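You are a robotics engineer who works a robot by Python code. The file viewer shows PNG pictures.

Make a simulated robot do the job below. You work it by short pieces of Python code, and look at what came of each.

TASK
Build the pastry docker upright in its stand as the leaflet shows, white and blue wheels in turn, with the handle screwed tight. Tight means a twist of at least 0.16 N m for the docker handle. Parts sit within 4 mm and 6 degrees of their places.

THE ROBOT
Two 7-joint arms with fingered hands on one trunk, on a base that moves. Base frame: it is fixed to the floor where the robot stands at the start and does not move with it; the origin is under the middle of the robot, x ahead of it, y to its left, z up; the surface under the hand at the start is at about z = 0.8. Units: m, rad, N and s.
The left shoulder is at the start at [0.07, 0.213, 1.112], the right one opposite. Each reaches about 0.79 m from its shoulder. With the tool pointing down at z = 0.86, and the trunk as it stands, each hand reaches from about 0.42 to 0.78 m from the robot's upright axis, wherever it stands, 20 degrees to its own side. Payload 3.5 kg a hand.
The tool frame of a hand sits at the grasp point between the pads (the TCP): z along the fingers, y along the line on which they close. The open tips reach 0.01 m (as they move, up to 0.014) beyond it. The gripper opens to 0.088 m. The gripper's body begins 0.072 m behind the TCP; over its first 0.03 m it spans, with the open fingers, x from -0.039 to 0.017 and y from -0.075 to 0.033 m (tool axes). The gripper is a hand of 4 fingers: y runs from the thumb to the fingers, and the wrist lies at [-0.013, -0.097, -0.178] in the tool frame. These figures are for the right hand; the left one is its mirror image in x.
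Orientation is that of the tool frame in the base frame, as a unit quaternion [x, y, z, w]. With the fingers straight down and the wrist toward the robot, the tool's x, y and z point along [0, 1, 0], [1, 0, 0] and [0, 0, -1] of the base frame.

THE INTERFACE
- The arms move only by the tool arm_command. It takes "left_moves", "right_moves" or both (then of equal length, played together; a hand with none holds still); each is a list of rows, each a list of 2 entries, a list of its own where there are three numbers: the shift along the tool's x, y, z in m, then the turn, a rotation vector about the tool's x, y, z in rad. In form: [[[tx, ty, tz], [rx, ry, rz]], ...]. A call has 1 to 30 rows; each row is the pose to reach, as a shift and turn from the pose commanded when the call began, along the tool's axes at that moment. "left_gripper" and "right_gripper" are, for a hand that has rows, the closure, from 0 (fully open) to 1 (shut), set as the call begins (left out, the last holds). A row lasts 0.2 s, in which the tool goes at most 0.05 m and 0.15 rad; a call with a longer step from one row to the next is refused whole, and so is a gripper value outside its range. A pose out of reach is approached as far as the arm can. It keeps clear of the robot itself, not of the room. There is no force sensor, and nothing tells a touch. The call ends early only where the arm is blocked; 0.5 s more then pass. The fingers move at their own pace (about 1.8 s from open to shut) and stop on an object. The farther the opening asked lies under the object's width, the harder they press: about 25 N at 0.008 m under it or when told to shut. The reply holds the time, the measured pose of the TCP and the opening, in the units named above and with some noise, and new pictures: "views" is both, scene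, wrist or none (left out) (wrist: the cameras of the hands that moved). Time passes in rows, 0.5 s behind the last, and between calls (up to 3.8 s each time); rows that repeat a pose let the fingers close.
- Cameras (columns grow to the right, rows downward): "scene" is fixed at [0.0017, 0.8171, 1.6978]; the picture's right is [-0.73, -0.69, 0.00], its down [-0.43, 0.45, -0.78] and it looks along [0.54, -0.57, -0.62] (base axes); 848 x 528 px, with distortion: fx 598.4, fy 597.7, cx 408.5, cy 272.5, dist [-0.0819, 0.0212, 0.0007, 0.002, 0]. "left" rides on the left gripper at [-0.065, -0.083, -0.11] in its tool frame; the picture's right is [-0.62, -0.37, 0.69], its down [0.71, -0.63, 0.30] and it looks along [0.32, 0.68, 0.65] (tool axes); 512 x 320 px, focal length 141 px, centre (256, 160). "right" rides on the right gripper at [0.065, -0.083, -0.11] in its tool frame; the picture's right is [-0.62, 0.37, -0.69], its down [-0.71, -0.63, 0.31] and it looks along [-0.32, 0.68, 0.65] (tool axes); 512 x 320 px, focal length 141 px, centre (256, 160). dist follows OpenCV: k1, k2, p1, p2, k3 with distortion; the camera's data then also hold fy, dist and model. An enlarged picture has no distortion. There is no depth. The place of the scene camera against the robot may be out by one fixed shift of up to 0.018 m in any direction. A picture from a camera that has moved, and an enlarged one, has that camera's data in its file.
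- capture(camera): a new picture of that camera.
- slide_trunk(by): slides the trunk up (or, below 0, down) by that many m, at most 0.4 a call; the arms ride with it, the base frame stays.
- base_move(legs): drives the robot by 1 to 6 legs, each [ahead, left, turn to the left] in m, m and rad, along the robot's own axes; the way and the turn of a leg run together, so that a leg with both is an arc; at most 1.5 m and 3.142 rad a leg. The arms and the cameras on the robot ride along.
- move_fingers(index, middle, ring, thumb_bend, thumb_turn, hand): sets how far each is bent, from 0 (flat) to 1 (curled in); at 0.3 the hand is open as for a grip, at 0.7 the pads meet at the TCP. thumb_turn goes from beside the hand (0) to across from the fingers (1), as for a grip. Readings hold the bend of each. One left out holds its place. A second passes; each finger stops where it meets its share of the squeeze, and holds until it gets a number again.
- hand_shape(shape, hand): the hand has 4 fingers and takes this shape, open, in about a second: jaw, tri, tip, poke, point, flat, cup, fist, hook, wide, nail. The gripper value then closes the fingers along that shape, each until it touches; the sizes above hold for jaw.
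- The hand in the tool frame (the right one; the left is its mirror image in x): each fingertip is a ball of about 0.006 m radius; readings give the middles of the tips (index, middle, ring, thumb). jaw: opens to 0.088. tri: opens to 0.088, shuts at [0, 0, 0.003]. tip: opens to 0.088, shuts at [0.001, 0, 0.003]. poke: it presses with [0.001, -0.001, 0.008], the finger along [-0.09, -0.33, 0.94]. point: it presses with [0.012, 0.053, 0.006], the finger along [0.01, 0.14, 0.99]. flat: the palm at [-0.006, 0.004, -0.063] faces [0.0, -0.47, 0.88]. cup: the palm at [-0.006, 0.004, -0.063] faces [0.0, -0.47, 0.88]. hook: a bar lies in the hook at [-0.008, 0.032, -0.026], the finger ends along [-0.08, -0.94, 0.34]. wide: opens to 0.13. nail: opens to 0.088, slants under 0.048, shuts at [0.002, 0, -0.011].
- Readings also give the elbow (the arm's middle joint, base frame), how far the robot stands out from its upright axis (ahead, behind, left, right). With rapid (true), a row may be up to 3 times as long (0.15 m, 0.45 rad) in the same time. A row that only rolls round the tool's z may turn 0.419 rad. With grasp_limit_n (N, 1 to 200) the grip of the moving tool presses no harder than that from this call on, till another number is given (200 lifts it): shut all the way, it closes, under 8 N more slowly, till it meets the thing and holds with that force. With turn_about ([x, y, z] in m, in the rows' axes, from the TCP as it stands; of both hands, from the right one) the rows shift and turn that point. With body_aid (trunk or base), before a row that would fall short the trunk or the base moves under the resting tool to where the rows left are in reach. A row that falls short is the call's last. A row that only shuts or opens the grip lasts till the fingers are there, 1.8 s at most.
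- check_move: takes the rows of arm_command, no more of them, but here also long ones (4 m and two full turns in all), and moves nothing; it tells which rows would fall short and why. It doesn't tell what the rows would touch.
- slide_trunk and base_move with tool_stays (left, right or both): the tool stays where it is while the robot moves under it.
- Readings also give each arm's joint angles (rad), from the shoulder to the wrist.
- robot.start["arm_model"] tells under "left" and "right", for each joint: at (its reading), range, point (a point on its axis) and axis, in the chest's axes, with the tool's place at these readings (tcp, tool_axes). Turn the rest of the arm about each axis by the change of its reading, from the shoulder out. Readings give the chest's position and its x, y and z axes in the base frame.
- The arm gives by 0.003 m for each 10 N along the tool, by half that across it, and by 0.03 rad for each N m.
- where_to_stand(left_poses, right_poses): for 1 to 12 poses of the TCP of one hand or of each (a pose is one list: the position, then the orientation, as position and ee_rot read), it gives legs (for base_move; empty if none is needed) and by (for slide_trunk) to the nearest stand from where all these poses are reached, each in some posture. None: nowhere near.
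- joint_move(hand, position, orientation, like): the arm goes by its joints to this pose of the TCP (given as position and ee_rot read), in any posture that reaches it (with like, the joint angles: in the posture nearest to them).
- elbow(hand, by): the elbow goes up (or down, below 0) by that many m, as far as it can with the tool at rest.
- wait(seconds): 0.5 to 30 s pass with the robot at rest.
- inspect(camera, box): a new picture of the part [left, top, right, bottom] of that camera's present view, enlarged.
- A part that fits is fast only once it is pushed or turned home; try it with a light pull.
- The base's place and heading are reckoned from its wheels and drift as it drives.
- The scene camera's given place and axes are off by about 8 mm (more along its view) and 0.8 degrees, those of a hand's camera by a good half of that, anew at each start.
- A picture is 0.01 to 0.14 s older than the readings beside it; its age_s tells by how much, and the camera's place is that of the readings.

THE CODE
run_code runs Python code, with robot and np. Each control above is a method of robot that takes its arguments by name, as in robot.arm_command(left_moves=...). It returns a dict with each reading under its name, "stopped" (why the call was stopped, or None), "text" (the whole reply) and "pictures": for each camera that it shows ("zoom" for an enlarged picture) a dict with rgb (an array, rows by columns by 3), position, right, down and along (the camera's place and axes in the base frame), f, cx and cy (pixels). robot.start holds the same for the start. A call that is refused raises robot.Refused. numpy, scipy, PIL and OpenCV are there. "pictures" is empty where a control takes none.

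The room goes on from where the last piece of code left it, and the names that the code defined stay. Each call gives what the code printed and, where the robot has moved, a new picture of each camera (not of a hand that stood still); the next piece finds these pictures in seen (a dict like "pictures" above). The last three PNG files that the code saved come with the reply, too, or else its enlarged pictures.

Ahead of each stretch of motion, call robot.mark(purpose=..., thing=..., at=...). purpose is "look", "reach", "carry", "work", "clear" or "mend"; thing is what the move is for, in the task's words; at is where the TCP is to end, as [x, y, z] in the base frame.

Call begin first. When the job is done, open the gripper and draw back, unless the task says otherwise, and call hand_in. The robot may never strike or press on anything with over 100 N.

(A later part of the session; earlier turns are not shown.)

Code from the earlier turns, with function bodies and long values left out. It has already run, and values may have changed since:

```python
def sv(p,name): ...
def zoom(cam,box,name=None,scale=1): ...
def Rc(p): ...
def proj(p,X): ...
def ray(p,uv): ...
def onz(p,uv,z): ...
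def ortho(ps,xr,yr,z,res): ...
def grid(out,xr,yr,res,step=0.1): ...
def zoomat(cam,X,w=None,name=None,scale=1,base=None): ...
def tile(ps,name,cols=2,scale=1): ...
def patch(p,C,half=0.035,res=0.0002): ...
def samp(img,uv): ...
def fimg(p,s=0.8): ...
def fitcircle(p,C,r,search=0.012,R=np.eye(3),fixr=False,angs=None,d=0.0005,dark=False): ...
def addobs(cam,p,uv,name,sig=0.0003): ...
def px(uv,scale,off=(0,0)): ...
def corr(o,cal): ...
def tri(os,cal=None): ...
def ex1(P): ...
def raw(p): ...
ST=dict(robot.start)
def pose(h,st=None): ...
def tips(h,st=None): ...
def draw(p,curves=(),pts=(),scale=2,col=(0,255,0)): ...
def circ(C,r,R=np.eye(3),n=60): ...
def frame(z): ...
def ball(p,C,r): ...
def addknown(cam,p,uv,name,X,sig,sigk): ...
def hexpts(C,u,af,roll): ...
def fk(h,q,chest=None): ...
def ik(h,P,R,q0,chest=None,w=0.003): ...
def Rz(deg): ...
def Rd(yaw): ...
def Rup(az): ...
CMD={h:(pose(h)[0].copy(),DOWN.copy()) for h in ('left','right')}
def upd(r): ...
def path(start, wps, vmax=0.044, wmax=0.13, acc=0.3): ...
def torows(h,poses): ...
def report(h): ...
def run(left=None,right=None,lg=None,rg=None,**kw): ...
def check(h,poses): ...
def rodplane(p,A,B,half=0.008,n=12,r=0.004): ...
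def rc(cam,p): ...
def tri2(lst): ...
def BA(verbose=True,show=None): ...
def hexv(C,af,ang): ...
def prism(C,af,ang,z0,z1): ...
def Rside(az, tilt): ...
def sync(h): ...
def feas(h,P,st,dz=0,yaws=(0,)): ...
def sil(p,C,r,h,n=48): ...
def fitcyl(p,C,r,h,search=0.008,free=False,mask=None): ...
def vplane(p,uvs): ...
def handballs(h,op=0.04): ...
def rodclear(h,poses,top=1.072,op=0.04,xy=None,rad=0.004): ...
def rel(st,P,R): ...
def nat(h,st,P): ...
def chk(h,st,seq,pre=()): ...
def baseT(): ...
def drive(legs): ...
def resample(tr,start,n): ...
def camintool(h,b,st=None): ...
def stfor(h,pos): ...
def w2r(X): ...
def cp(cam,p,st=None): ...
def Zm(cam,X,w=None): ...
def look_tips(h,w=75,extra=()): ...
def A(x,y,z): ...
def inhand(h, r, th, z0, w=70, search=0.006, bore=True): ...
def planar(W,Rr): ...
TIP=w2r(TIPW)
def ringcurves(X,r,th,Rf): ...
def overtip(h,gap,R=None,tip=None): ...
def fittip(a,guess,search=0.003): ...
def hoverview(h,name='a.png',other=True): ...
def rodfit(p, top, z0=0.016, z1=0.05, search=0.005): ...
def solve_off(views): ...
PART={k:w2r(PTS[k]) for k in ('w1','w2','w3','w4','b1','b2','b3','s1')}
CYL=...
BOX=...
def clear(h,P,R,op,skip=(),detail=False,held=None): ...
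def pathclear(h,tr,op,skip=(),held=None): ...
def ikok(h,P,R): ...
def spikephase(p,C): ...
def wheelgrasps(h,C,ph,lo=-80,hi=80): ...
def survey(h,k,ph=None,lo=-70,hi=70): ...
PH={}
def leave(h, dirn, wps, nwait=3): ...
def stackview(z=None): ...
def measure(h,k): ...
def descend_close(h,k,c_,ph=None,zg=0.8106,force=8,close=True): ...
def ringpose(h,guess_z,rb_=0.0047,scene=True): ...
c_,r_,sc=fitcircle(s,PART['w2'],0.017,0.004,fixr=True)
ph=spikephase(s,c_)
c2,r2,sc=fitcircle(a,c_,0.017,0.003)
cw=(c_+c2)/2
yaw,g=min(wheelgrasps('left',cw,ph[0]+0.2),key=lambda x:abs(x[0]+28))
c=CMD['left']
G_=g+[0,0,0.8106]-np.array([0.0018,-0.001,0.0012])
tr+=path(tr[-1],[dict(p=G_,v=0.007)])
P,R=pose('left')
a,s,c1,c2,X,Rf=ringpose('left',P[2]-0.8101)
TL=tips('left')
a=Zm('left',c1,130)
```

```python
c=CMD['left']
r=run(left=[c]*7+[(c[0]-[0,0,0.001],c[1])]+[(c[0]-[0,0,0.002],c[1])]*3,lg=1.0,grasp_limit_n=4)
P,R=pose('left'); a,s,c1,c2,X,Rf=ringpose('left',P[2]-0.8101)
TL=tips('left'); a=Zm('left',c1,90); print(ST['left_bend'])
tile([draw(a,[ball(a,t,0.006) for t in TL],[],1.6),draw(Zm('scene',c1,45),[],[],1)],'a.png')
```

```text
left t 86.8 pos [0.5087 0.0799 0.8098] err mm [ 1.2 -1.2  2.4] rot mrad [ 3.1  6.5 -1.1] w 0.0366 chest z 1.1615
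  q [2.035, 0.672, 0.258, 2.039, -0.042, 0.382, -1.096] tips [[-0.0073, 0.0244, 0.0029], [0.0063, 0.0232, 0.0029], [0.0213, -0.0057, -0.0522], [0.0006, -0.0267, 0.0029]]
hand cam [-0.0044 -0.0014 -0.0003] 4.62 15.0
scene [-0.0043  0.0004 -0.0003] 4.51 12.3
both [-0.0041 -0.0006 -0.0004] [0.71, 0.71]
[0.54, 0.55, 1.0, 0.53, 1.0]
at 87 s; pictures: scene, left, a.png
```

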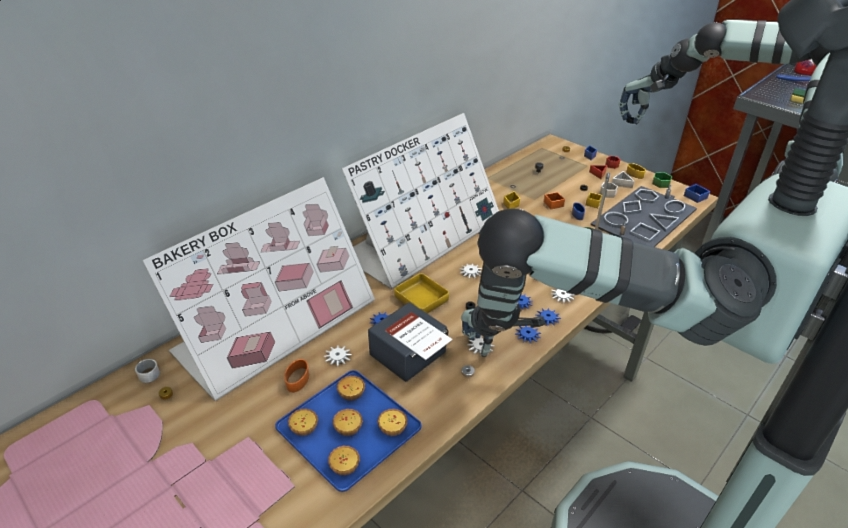

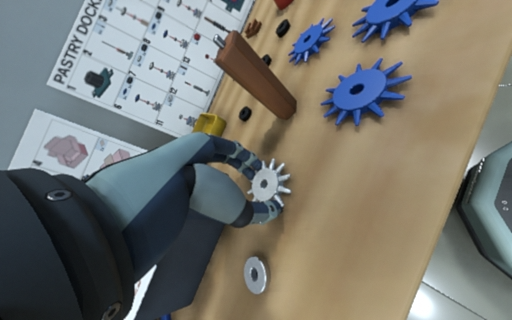

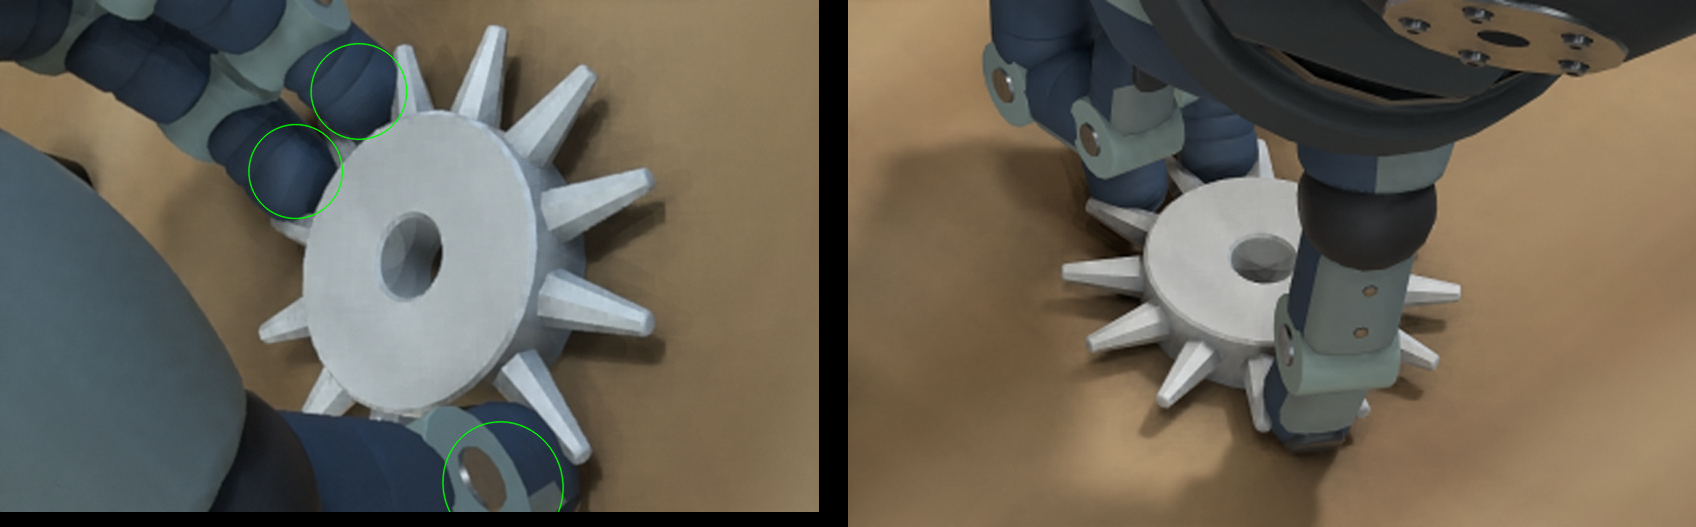

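```python
c=CMD['left']
r=run(left=[(c[0]+[0,0,z],c[1]) for z in (0.0015,0.003,0.005,0.007)])
P,R=pose('left'); a,s,c1,c2,X,Rf=ringpose('left',0.0)
TL=tips('left'); a=Zm('left',c1,90); print(ST['left_bend'],X)
tile([draw(a,[ball(a,t,0.006) for t in TL]+ringcurves(X,0.017,0.01,Rf),[],1.6),draw(Zm('scene',c1,45),[],[],1)],'a.png')
```

```text
left t 88.1 pos [0.5079 0.0809 0.814 ] err mm [ 0.4 -0.2 -0.4] rot mrad [ 0.4  7.2 -2.1] w 0.0315 chest z 1.1619
  q [2.056, 0.674, 0.253, 2.053, -0.031, 0.379, -1.089] tips [[-0.0072, 0.0218, 0.0024], [0.0071, 0.0209, 0.0031], [0.0213, -0.0057, -0.0522], [-0.0012, -0.0224, 0.003]]
hand cam [-0.0054 -0.0045  0.    ] 4.71 14.2
scene [-0.0042 -0.0035 -0.    ] 4.83 9.4
both [-0.0046 -0.0032  0.001 ] [0.51, 0.51]
[0.55, 0.56, 1.0, 0.56, 1.0] [0.5029 0.0784 0.813 ]
at 88 s; pictures: scene, left, a.png
```

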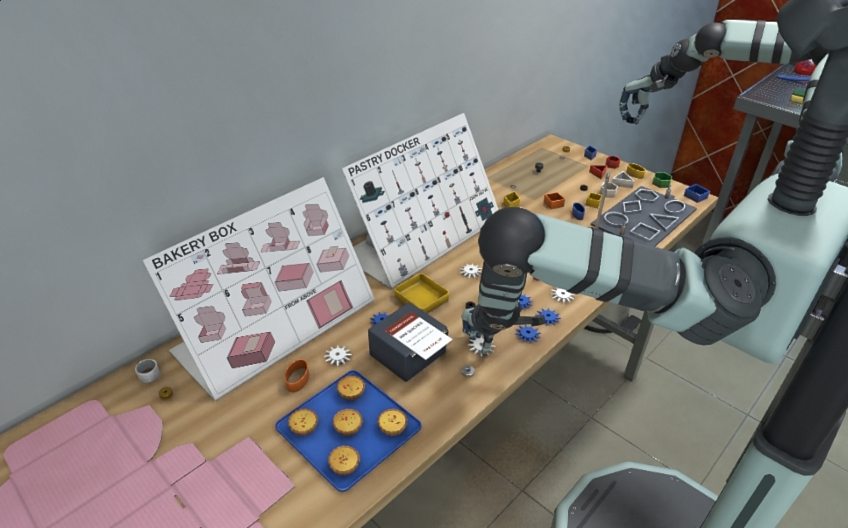

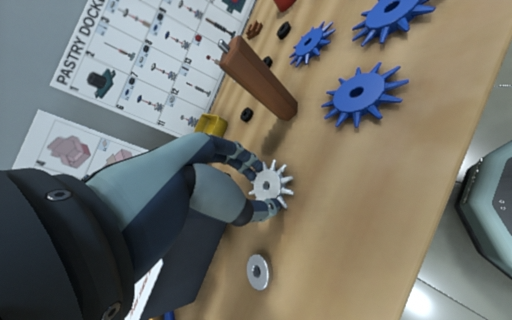

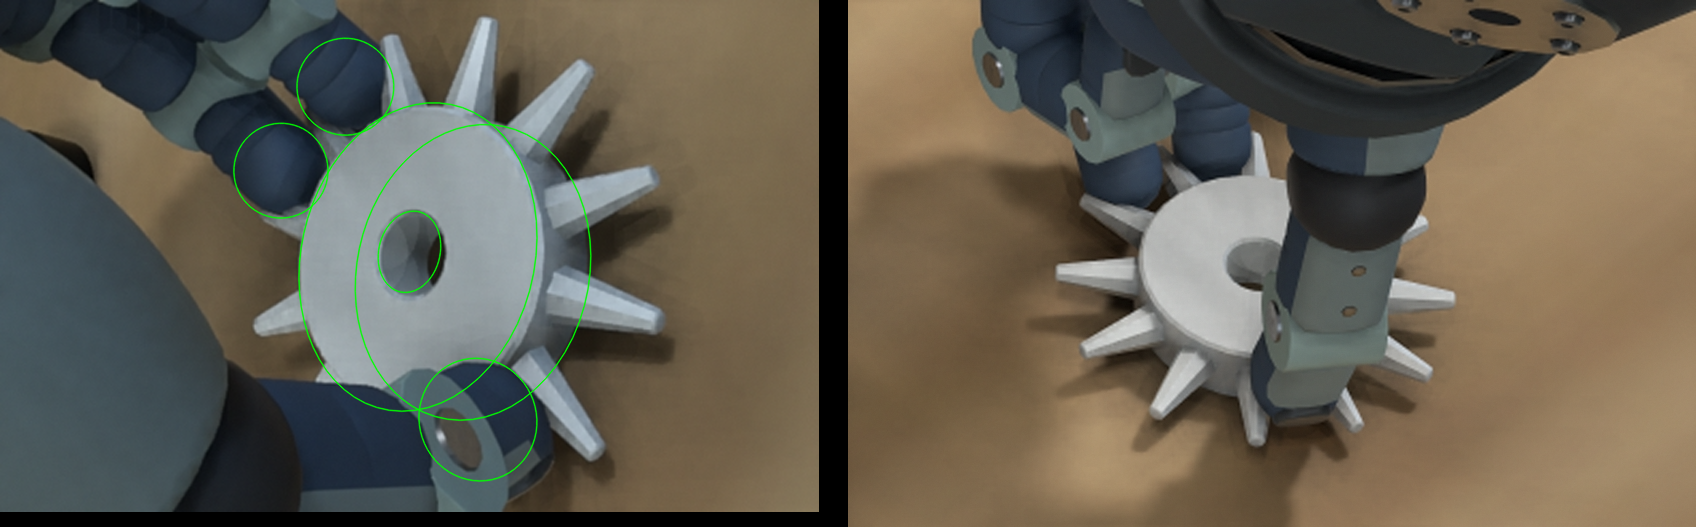

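```python
c=CMD['left']
r=run(left=[(c[0]-[0,0,0.002],c[1])]*2,lg=0.24,grasp_limit_n=200)
P,R=pose('left'); a,s,c1,c2,X,Rf=ringpose('left',P[2]-0.8101)
a=Zm('left',c1,110); ph=spikephase(a,c1)[0]; print(ph,spikephase(s,c2),c1,c2)
cur=[circ(c1,0.0046),circ(c1,0.017)]+[[c1+Rz(ph+30*i)@[r,0,-0.005] for r in(0.017,0.028)] for i in range(12)]
tile([draw(a,cur,[],1.6),draw(s,cur,[],1)],'a.png')
```

```text
left t 89.0 pos [0.5085 0.0805 0.8111] err mm [ 1.  -0.6 -1.3] rot mrad [ 0.4  7.2 -2.1] w 0.0386 chest z 1.162
  q [2.049, 0.674, 0.255, 2.049, -0.035, 0.38, -1.093] tips [[-0.0068, 0.0255, 0.0028], [0.0074, 0.0253, 0.0024], [0.0213, -0.0057, -0.0522], [0.0005, -0.026, 0.0016]]
hand cam [-0.0047 -0.0022  0.001 ] 4.54 15.3
scene [-0.0053 -0.001   0.001 ] 4.74 15.6
both [-0.0049 -0.0021  0.0003] [0.41, 0.41]
9.00285914940858 (np.float64(9.07286793011366), np.float64(0.07970686207270826)) [0.5043 0.0774 0.8101] [0.5051 0.0763 0.8101]
at 89 s; pictures: scene, left, a.png
```

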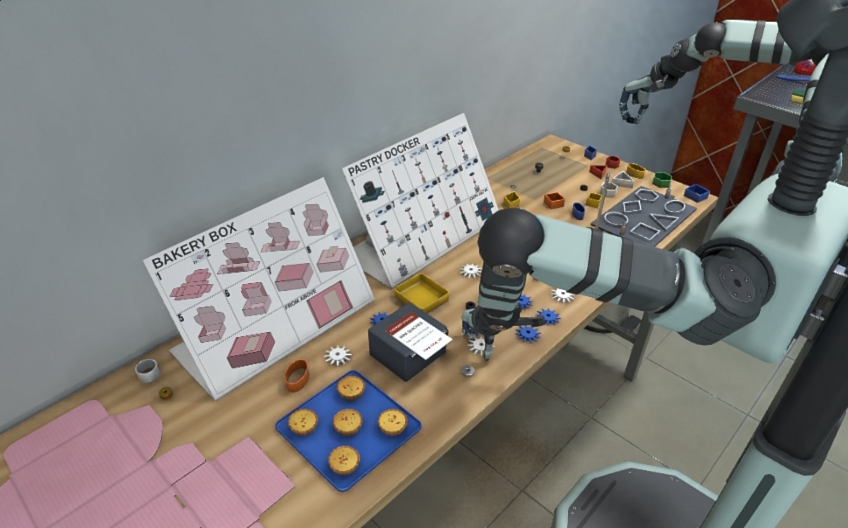

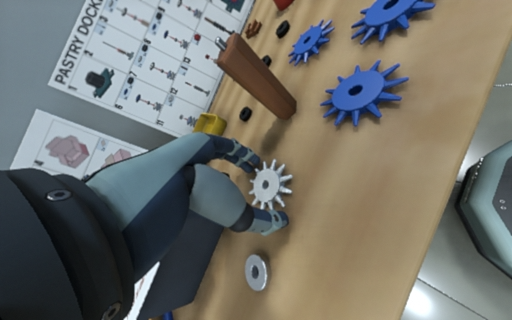

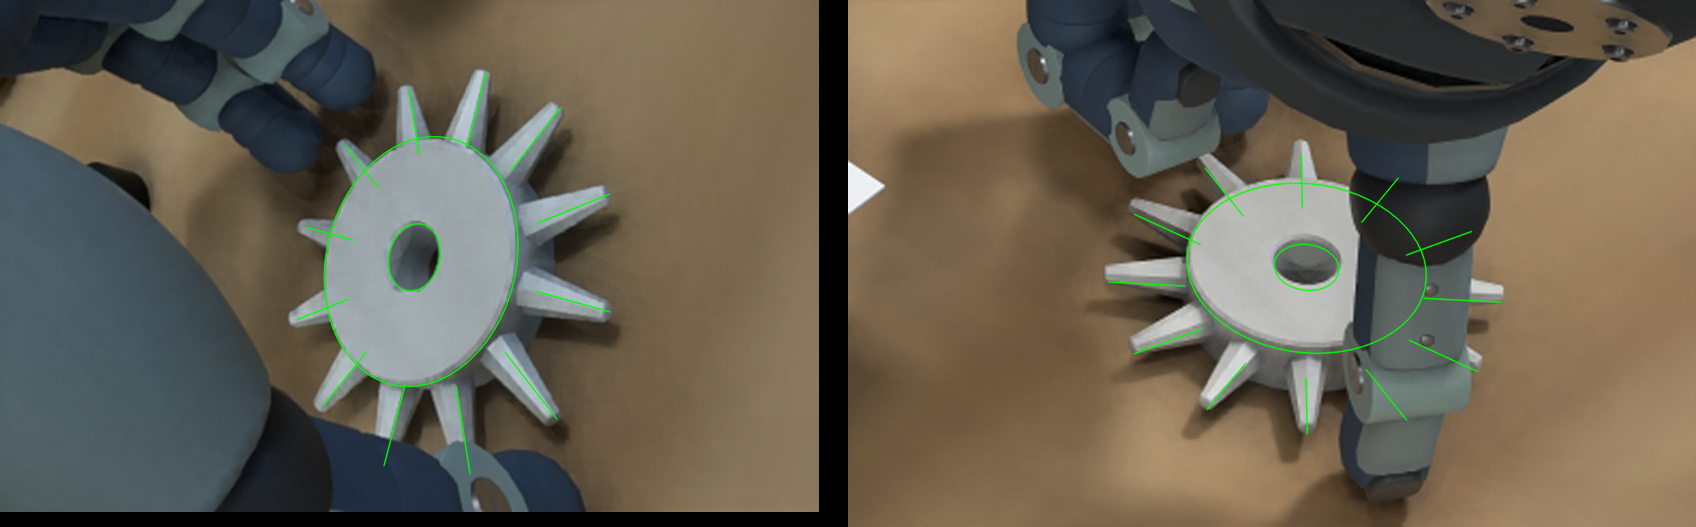

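```python
c=CMD['left']; d=c[1]@[-0.0083,-0.0017,0]
tr=[(c[0]+d*0.3+[0,0,0.0015],c[1]),(c[0]+d*0.8+[0,0,0.0015],c[1]),(c[0]+d+[0,0,-0.001],c[1]),(c[0]+d+[0,0,-0.003],c[1])]
r=run(left=tr)
def spiketips(h):
    P,R=pose(h); a=Zm(h,P,120); c1,_,_=fitcircle(a,P*[1,1,0]+[0,0,0.8101],0.0046,0.008,dark=True); ph=spikephase(a,c1)[0]
    S=np.array([R.T@(c1+Rz(ph+30*i)@[0.028,0,-0.005]-P) for i in range(12)]); S=S[np.abs(S[:,0])<0.011]
    print('centre',np.round(R.T@(c1-P)*1e3,1),'phase',round(ph,1),'spike tips mm',np.round(S[:,:2]*1e3,1).tolist())
    cur=[[c1+Rz(ph+30*i)@[r,0,-0.005] for r in(0.017,0.028)] for i in range(12)]+[ball(a,t,0.006) for t in tips(h)]
    return draw(a,cur,[],1.6)
tile([spiketips('left'),Zm('scene',pose('left')[0],50)],'a.png')
```

```text
left t 90.8 pos [0.5036 0.0737 0.8099] err mm [ 1.6 -0.9  0.5] rot mrad [ 1.4  5.5 -3.8] w 0.0662 chest z 1.162
  q [2.035, 0.661, 0.262, 2.066, -0.038, 0.412, -1.086] tips [[-0.0061, 0.0383, 0.0028], [0.0065, 0.0391, 0.0033], [0.0218, -0.006, -0.0462], [0.0006, -0.0401, 0.0017]]
centre [ 4.4 -0.7 -0.2] phase 9.6 spike tips mm [[0.4, -28.4], [-5.9, 25.3], [8.5, 27.0]]
at 91 s; pictures: scene, left, a.png
```

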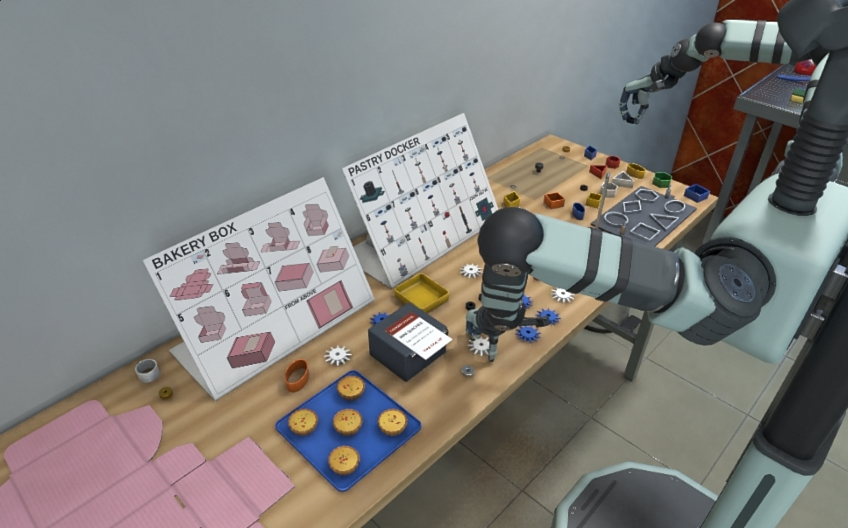

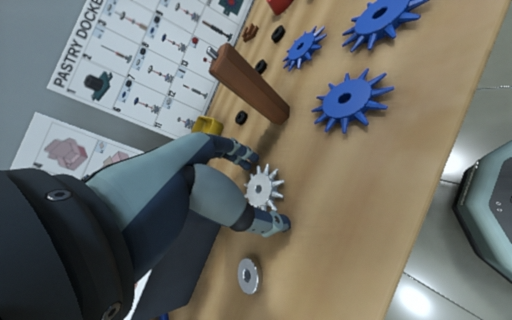

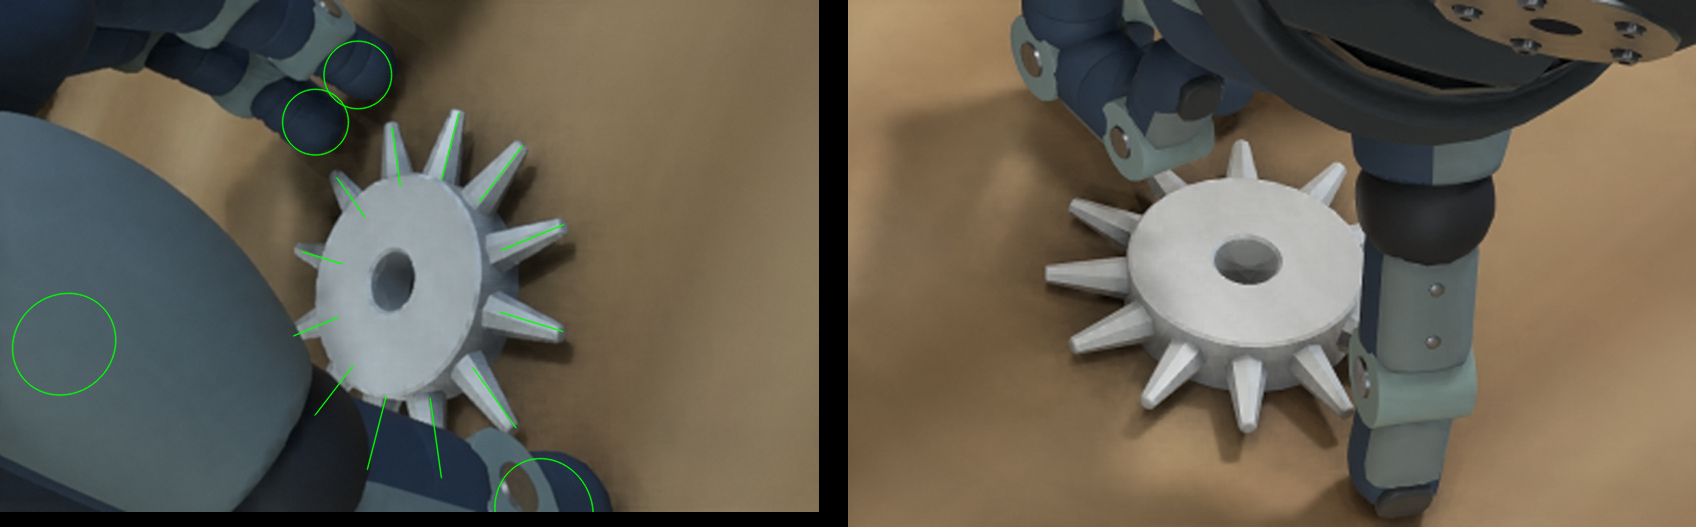

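```python
import inspect as _i
print(pose('left'),CMD['left'])
im=spiketips('left')
s=Zm('scene',pose('left')[0],70)
tile([im,s],'a.png')
```

```text
(array([0.5036, 0.0737, 0.8099]), array([[ 0.4796,  0.8774, -0.0055],
       [ 0.8775, -0.4796,  0.0014],
       [-0.0014, -0.0055, -1.    ]])) (array([0.502 , 0.0746, 0.8094]), array([[ 0.4763,  0.8793,  0.    ],
       [ 0.8793, -0.4763,  0.    ],
       [ 0.    ,  0.    , -1.    ]]))
centre [ 4.4 -0.7 -0.2] phase 9.6 spike tips mm [[0.4, -28.4], [-5.9, 25.3], [8.5, 27.0]]
at 91 s; pictures: a.png
```

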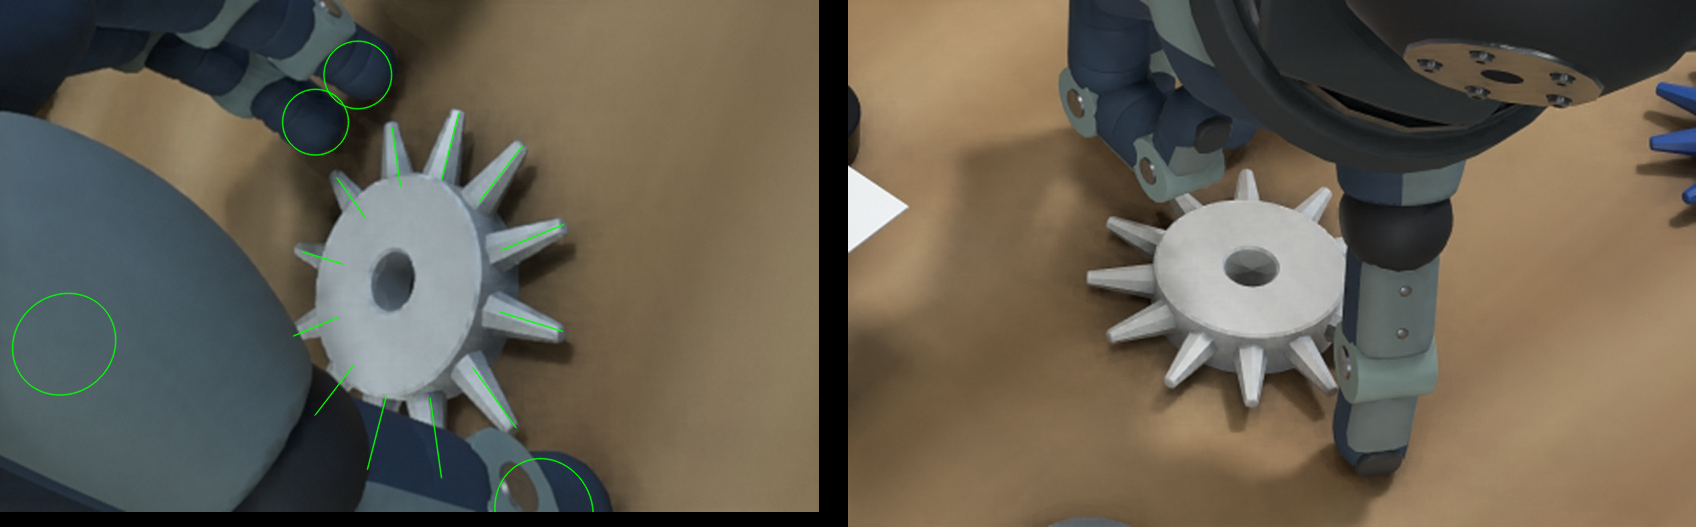

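```python
robot.mark(purpose='reach',thing='white wheel',at=[0.504,0.075,0.810])
c=CMD['left']; t=(c[0]+c[1]@[0.0008,0,0],c[1])
r=run(left=[t]*7,lg=1.0,grasp_limit_n=4)
print(r['text'])
im=spiketips('left')
s=Zm('scene',pose('left')[0],70)
tile([im,s],'a.png')
```

```text
left t 93.1 pos [0.5034 0.073  0.8106] err mm [ 1.  -2.3  1.2] rot mrad [ 3.1  6.5 -3.8] w 0.0512 chest z 1.162
  q [2.037, 0.661, 0.262, 2.065, -0.037, 0.41, -1.084] tips [[-0.0074, 0.0301, 0.0031], [0.0064, 0.0325, 0.0029], [0.0215, -0.0053, -0.0522], [-0.0004, -0.0323, 0.0032]]
time_s: 93.1
left_position: [0.5034, 0.073, 0.8106]
left_ee_rot: [0.86, 0.51, -0.002, -0.003]
left_gripper_width: 0.0512
left_shape: tri
left_bend: [0.48, 0.46, 1.0, 0.47, 0.99]
left_fingertips: [[-0.0074, 0.0301, 0.0031], [0.0064, 0.0325, 0.0029], [0.0215, -0.0053, -0.0522], [-0.0004, -0.0323, 0.0032]]
left_joint angles: [2.037, 0.661, 0.262, 2.065, -0.037, 0.41, -1.084]
left_elbow: [0.3475, 0.2594, 1.2464]
right_position: [0.5447, -0.5319, 1.108]
right_ee_rot: [0.779, 0.627, -0.001, -0.001]
right_gripper_width: 0.0137
right_shape: tri
right_bend: [0.65, 0.64, 1.0, 0.63, 1.0]
right_fingertips: [[0.007, 0.0124, 0.0026], [-0.0073, 0.0125, 0.0039], [-0.0211, -0.0037, -0.0543], [-0.0006, -0.0156, 0.003]]
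right_joint angles: [2.965, 0.808, 0.199, 1.824, 0.817, -0.225, -0.634]
right_elbow: [0.1787, -0.5492, 1.3614]
left joints allow a turn about the tool's z of: [3.142, -4.538]
trunk travel left (down, up): [-0.725, 0.115]
robot x, y, heading: [0.0509, -0.1302, -0.015]
stands out: [0.544, 0.265, 0.463, 0.498]
chest position: [0.0509, -0.1258, 1.162]
chest axes: [[0.9999, -0.0101, -0.0026], [0.0101, 0.9999, 0.0006], [0.0026, -0.0006, 1.0]]
centre [ 5.2 -0.4  0.5] phase 9.2 spike tips mm [[1.4, -28.1], [-5.3, 25.5], [9.0, 27.3]]
at 93 s; pictures: scene, left, a.png
```

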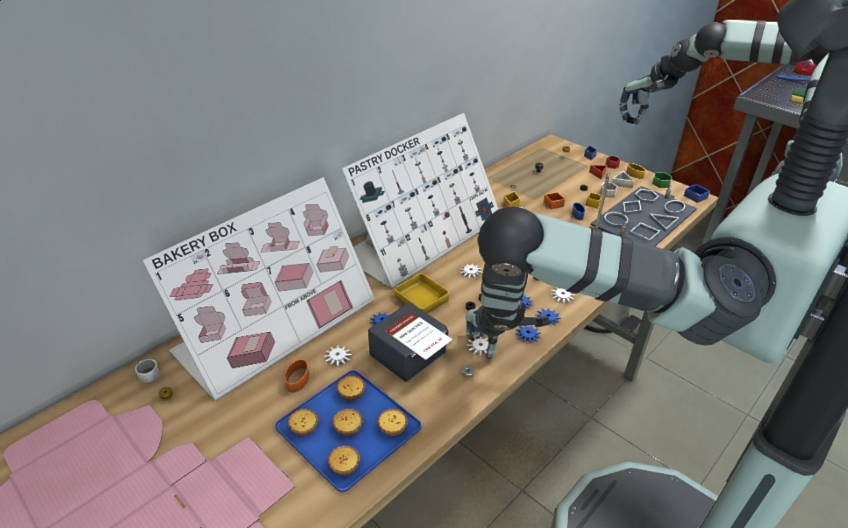

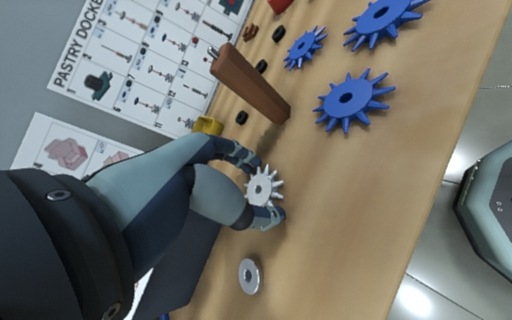

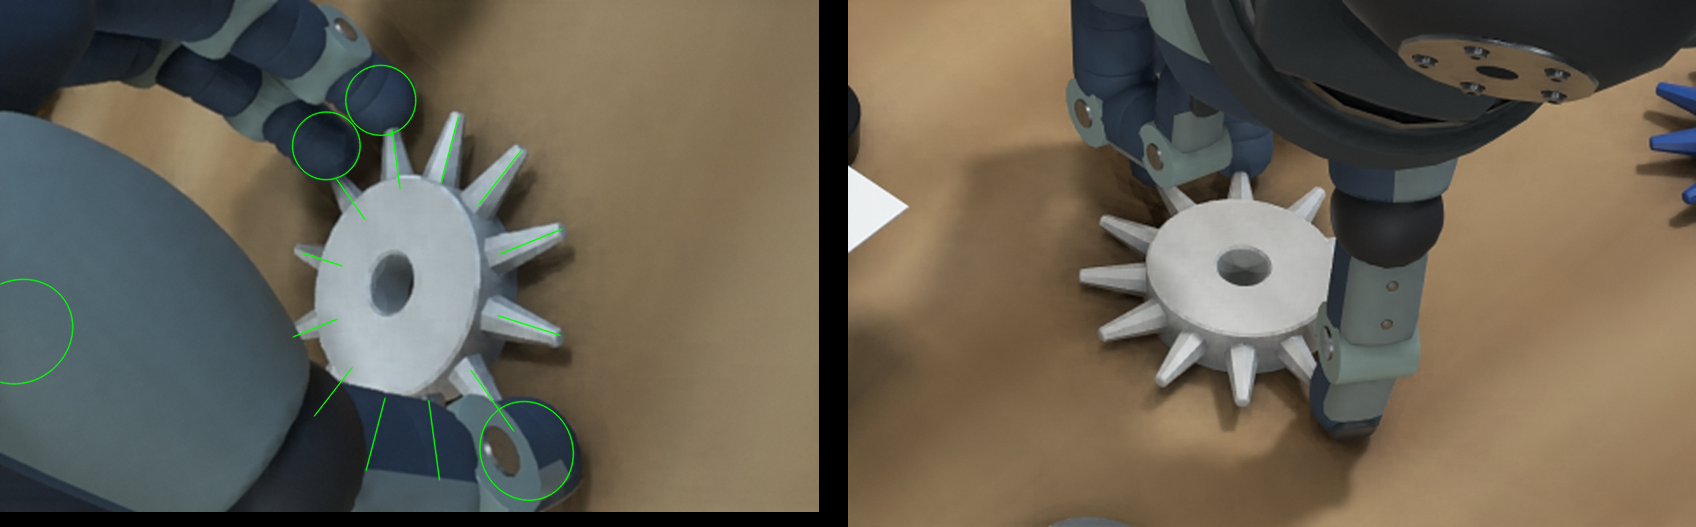

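```python
robot.mark(purpose='carry',thing='white wheel',at=[0.503,0.074,0.822])
c=CMD['left']
r=run(left=[(c[0]+[0,0,z],c[1]) for z in (0.002,0.005,0.009,0.012)])
P,R=pose('left')
a=Zm('left',P,120); s=Zm('scene',P,70)
tile([draw(a,[ball(a,t,0.006) for t in tips('left')],[],1.6),s],'a.png')
```

```text
left t 94.4 pos [0.5049 0.0749 0.8214] err mm [ 2.5 -0.4  0. ] rot mrad [ 3.1  6.5 -3.8] w 0.0305 chest z 1.162
  q [2.082, 0.667, 0.253, 2.087, -0.016, 0.396, -1.07] tips [[-0.0069, 0.0206, 0.0028], [0.007, 0.0225, 0.0034], [0.0217, -0.0053, -0.0458], [0.0002, -0.021, 0.0024]]
at 95 s; pictures: scene, left, a.png
```

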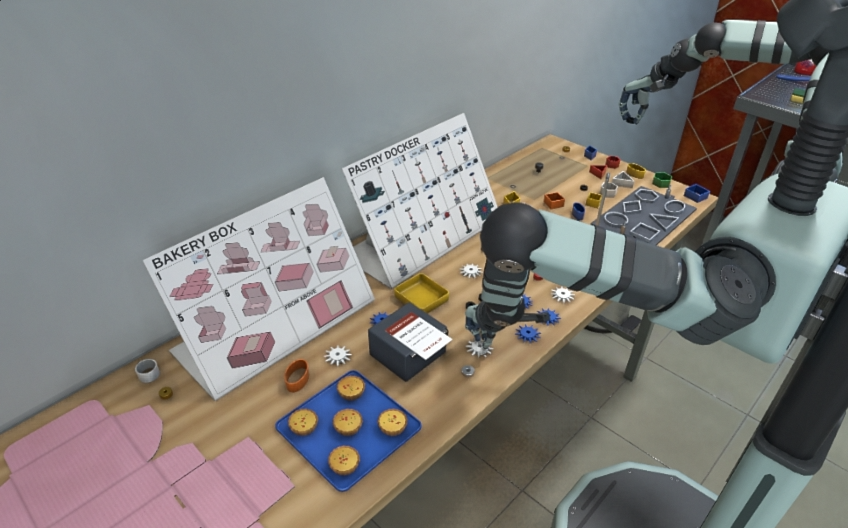

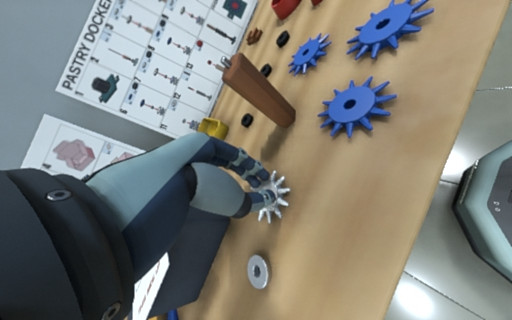

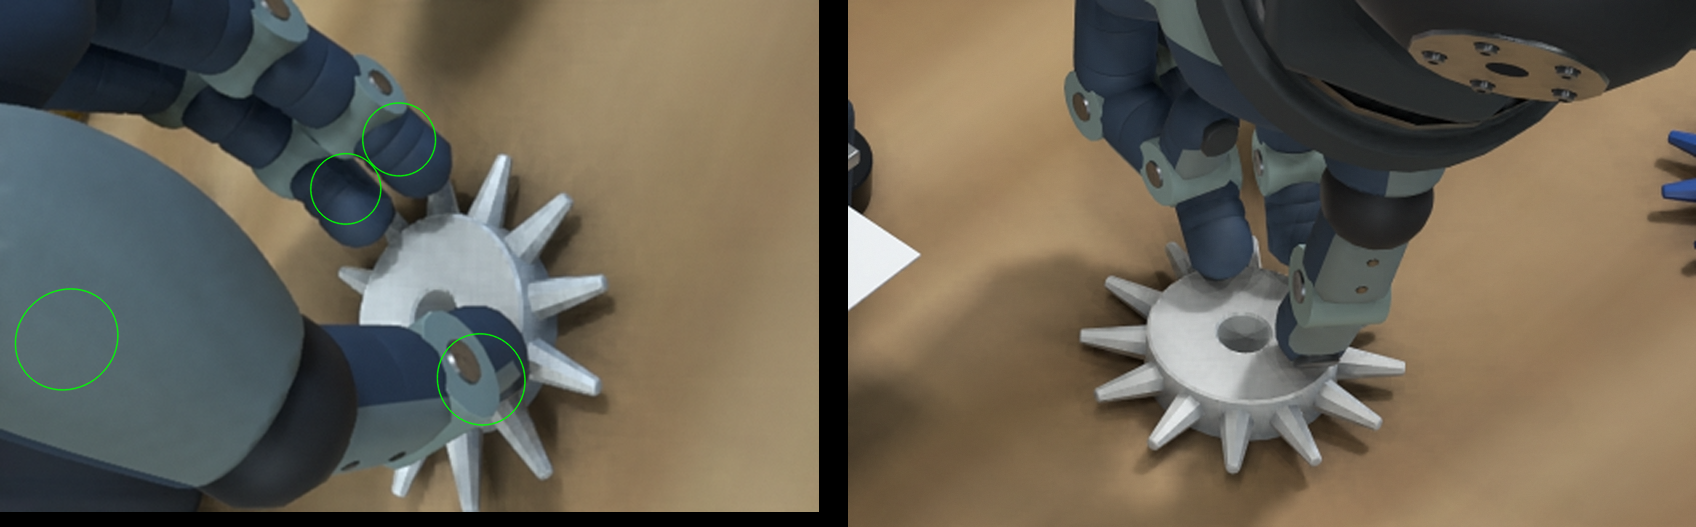

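```python
T=tips('left'); 
a=Zm('left',T[3],45); b=Zm('left',(T[0]+T[1])/2,45); s=Zm('scene',T[3],25); s2=Zm('scene',T[2],25)
tile([a,b,s,s2],'a.png')
print(ST['text'] if 'text' in ST else ST.keys())
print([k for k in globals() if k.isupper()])
print(BOX,CYL)
```

```text
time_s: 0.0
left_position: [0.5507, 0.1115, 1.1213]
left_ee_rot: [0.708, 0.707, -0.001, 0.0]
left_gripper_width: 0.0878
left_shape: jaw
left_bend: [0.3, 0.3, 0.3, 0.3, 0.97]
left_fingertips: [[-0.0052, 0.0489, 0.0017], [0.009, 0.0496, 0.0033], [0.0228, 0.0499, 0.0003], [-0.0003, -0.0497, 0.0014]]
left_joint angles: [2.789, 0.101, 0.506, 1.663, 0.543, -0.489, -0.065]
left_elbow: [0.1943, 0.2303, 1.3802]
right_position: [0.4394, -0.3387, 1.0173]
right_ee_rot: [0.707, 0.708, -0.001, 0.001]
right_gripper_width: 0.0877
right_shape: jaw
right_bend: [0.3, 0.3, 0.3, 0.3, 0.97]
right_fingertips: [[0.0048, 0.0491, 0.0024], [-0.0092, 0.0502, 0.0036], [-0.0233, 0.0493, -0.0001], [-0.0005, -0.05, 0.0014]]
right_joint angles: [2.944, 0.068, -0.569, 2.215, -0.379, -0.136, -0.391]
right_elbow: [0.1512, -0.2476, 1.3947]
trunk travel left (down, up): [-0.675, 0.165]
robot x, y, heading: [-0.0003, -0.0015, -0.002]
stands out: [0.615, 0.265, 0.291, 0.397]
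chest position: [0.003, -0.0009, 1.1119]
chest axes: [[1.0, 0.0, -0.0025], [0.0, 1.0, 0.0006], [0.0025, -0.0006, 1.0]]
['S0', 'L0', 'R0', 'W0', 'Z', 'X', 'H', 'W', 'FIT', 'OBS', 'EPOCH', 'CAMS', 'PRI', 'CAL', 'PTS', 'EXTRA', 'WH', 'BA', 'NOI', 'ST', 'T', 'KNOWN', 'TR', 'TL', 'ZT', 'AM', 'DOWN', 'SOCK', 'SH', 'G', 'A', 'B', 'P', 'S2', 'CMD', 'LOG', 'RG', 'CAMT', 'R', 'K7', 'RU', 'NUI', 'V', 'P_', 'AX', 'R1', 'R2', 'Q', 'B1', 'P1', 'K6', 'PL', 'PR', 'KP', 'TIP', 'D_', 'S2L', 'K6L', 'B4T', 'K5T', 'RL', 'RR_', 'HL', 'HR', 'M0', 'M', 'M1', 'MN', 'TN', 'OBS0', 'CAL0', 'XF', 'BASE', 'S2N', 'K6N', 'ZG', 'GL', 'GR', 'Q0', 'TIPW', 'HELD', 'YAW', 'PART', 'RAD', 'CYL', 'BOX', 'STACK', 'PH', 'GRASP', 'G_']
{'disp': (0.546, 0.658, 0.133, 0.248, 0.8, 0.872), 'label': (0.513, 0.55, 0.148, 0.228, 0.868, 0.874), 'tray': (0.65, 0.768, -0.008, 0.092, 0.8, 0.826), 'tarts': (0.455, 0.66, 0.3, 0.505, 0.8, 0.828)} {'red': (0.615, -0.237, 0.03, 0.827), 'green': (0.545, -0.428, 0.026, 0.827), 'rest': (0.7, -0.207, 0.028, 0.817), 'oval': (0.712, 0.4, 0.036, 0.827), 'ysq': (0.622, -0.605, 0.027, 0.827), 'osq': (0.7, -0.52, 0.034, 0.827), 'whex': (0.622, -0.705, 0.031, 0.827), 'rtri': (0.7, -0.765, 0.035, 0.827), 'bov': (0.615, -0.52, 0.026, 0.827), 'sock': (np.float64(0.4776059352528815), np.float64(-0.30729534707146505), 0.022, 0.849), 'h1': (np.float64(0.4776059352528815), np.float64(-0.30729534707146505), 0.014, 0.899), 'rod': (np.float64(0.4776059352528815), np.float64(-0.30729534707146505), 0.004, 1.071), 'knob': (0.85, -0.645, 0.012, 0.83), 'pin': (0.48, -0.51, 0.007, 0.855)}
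at 95 s; pictures: a.png
```

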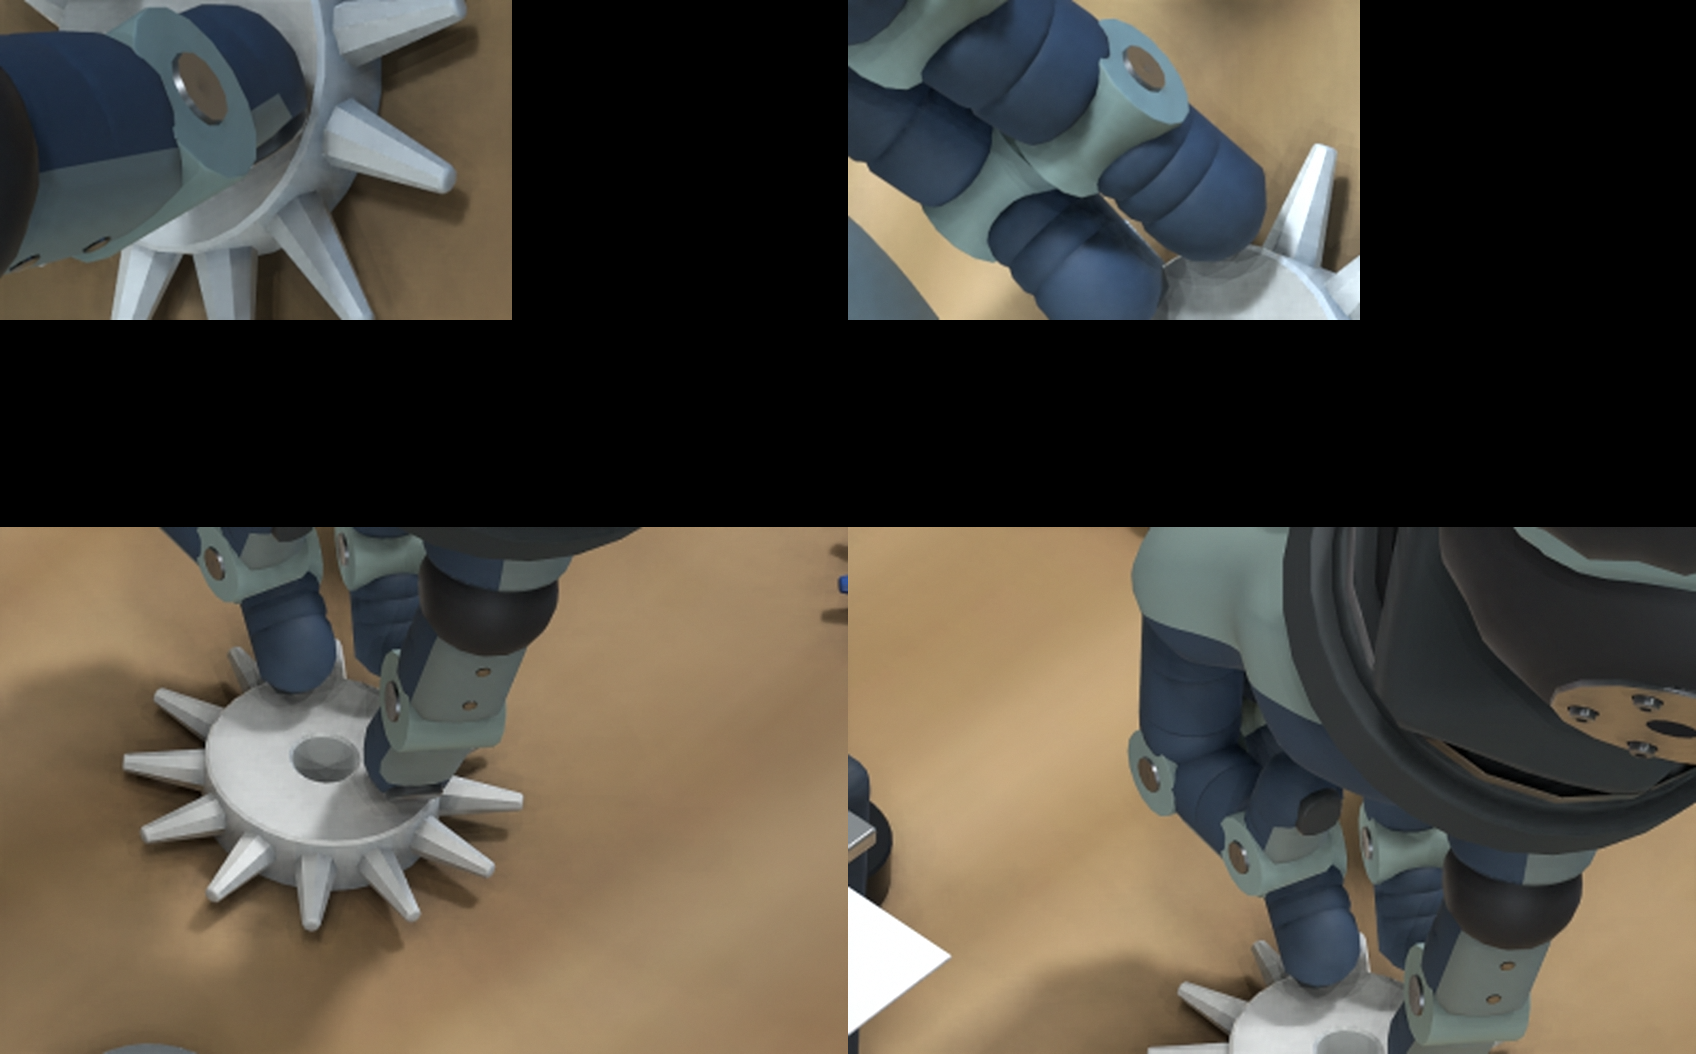

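```python
PART['w2']=np.array([0.505,0.077,0.8101])
G_=np.array([0.5045,0.0765,0.836])
print(clear('left',G_,Rd(-35.6),0.088,('w2',)), clear('left',G_-[0,0,0.03],Rd(-35.6),0.052,('w2',)))
robot.mark(purpose='mend',thing='white wheel',at=G_.tolist())
sync('left'); c=CMD['left']
run(left=path(c,[dict(p=G_,R=Rd(-35.6),v=0.02)]))
r=robot.hand_shape(shape='nail',hand='left'); upd(r); report('left')
r=run(left=[CMD['left']]*3,lg=0.44,grasp_limit_n=200)
P,R=pose('left')
a=Zm('left',P+[0,0,-0.008],150); s=Zm('scene',P,80)
tile([draw(a,[ball(a,t,0.006) for t in tips('left')],[],1.6),s],'a.png')
```

```text
(np.float64(34.0), 'handle') (np.float64(31.1), 'label')
left t 97.1 pos [0.5025 0.0746 0.836 ] err mm [-2.  -1.9  0. ] rot mrad [-0.   4.5  0.2] w 0.0001 chest z 1.1611
  q [2.143, 0.7, 0.229, 2.082, -0.035, 0.269, -1.19] tips [[-0.0064, 0.0022, 0.0029], [0.0066, 0.0017, 0.0036], [0.0212, -0.0052, -0.0516], [0.0, -0.0052, 0.0025]]
left t 98.0 pos [0.5025 0.0747 0.8359] err mm [-2.  -1.8 -0.1] rot mrad [-0.   4.5  0.2] w 0.0801 chest z 1.1611
  q [2.143, 0.7, 0.229, 2.082, -0.035, 0.269, -1.19] tips [[-0.0019, 0.0469, 0.0024], [0.0078, -0.0049, -0.0373], [0.0211, -0.0054, -0.0468], [-0.0001, -0.047, 0.0012]]
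left t 100.0 pos [0.5025 0.0747 0.8359] err mm [-2.  -1.8 -0.1] rot mrad [-0.   4.5  0.2] w 0.0489 chest z 1.1611
  q [2.143, 0.7, 0.229, 2.082, -0.035, 0.269, -1.19] tips [[-0.0003, 0.0307, -0.0101], [0.0071, -0.0026, -0.04], [0.0209, -0.0064, -0.0453], [-0.0004, -0.0308, -0.0099]]
at 100 s; pictures: scene, left, a.png
```

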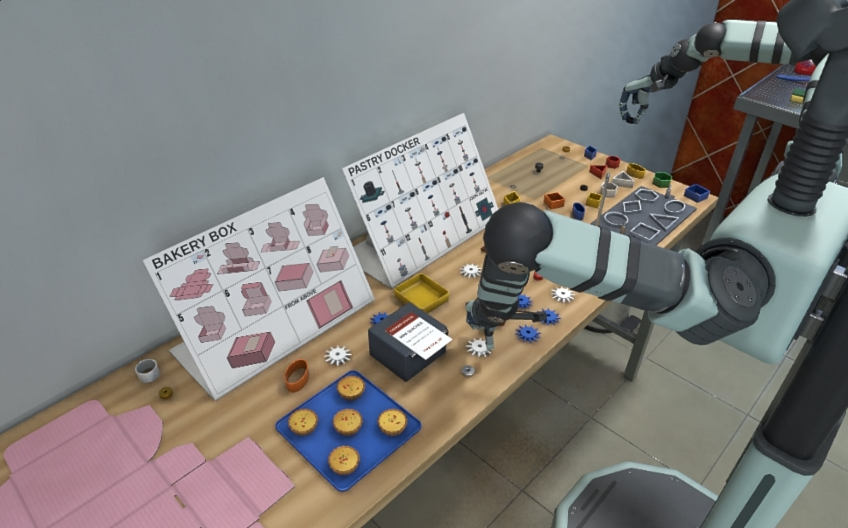

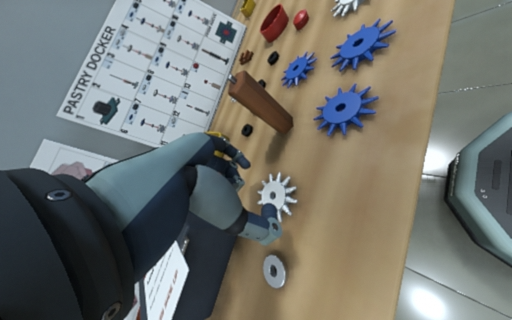

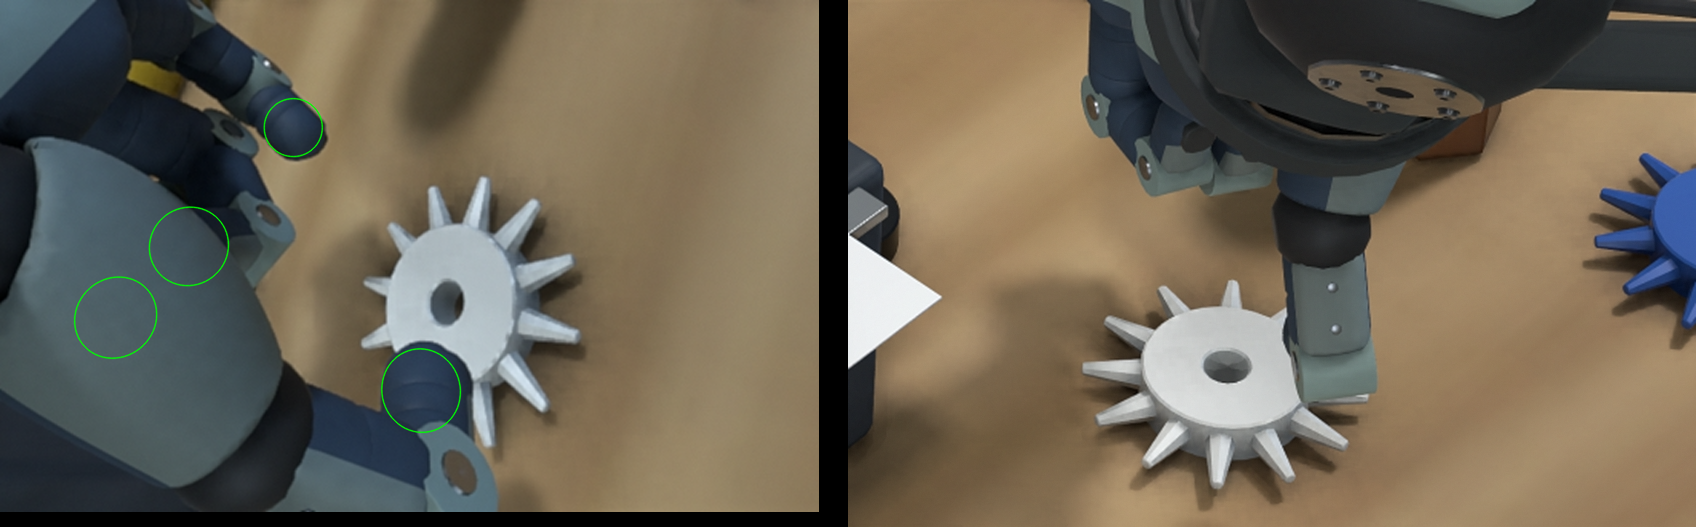

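```python
c_,ph,im=measure('left','w2'); print(c_,ph)
T=tips('left'); a=Zm('left',T[0],45); b=Zm('left',T[3],50)
s=Zm('scene',c_,60); c2,r2,s2=fitcircle(s,c_,0.0046,0.006,dark=True); print('scene',c2,r2,s2)
tile([im,draw(s,[circ(c_,0.0046),circ(c_,0.017)],[],1),draw(a,[ball(a,T[0],0.006)],[],1.6),draw(b,[ball(b,T[3],0.006)],[],1.6)],'a.png')
```

```text
w2 seen - expected mm [-0.5  5.   0. ] r 4.6 score 16.8
phase 4.8 was 8.956404596889373
[0.5045 0.082  0.8101] 4.800657504898923
scene [0.5048 0.0822 0.8101] 0.0046544490314168975 16.44380421897909
at 100 s; pictures: a.png
```

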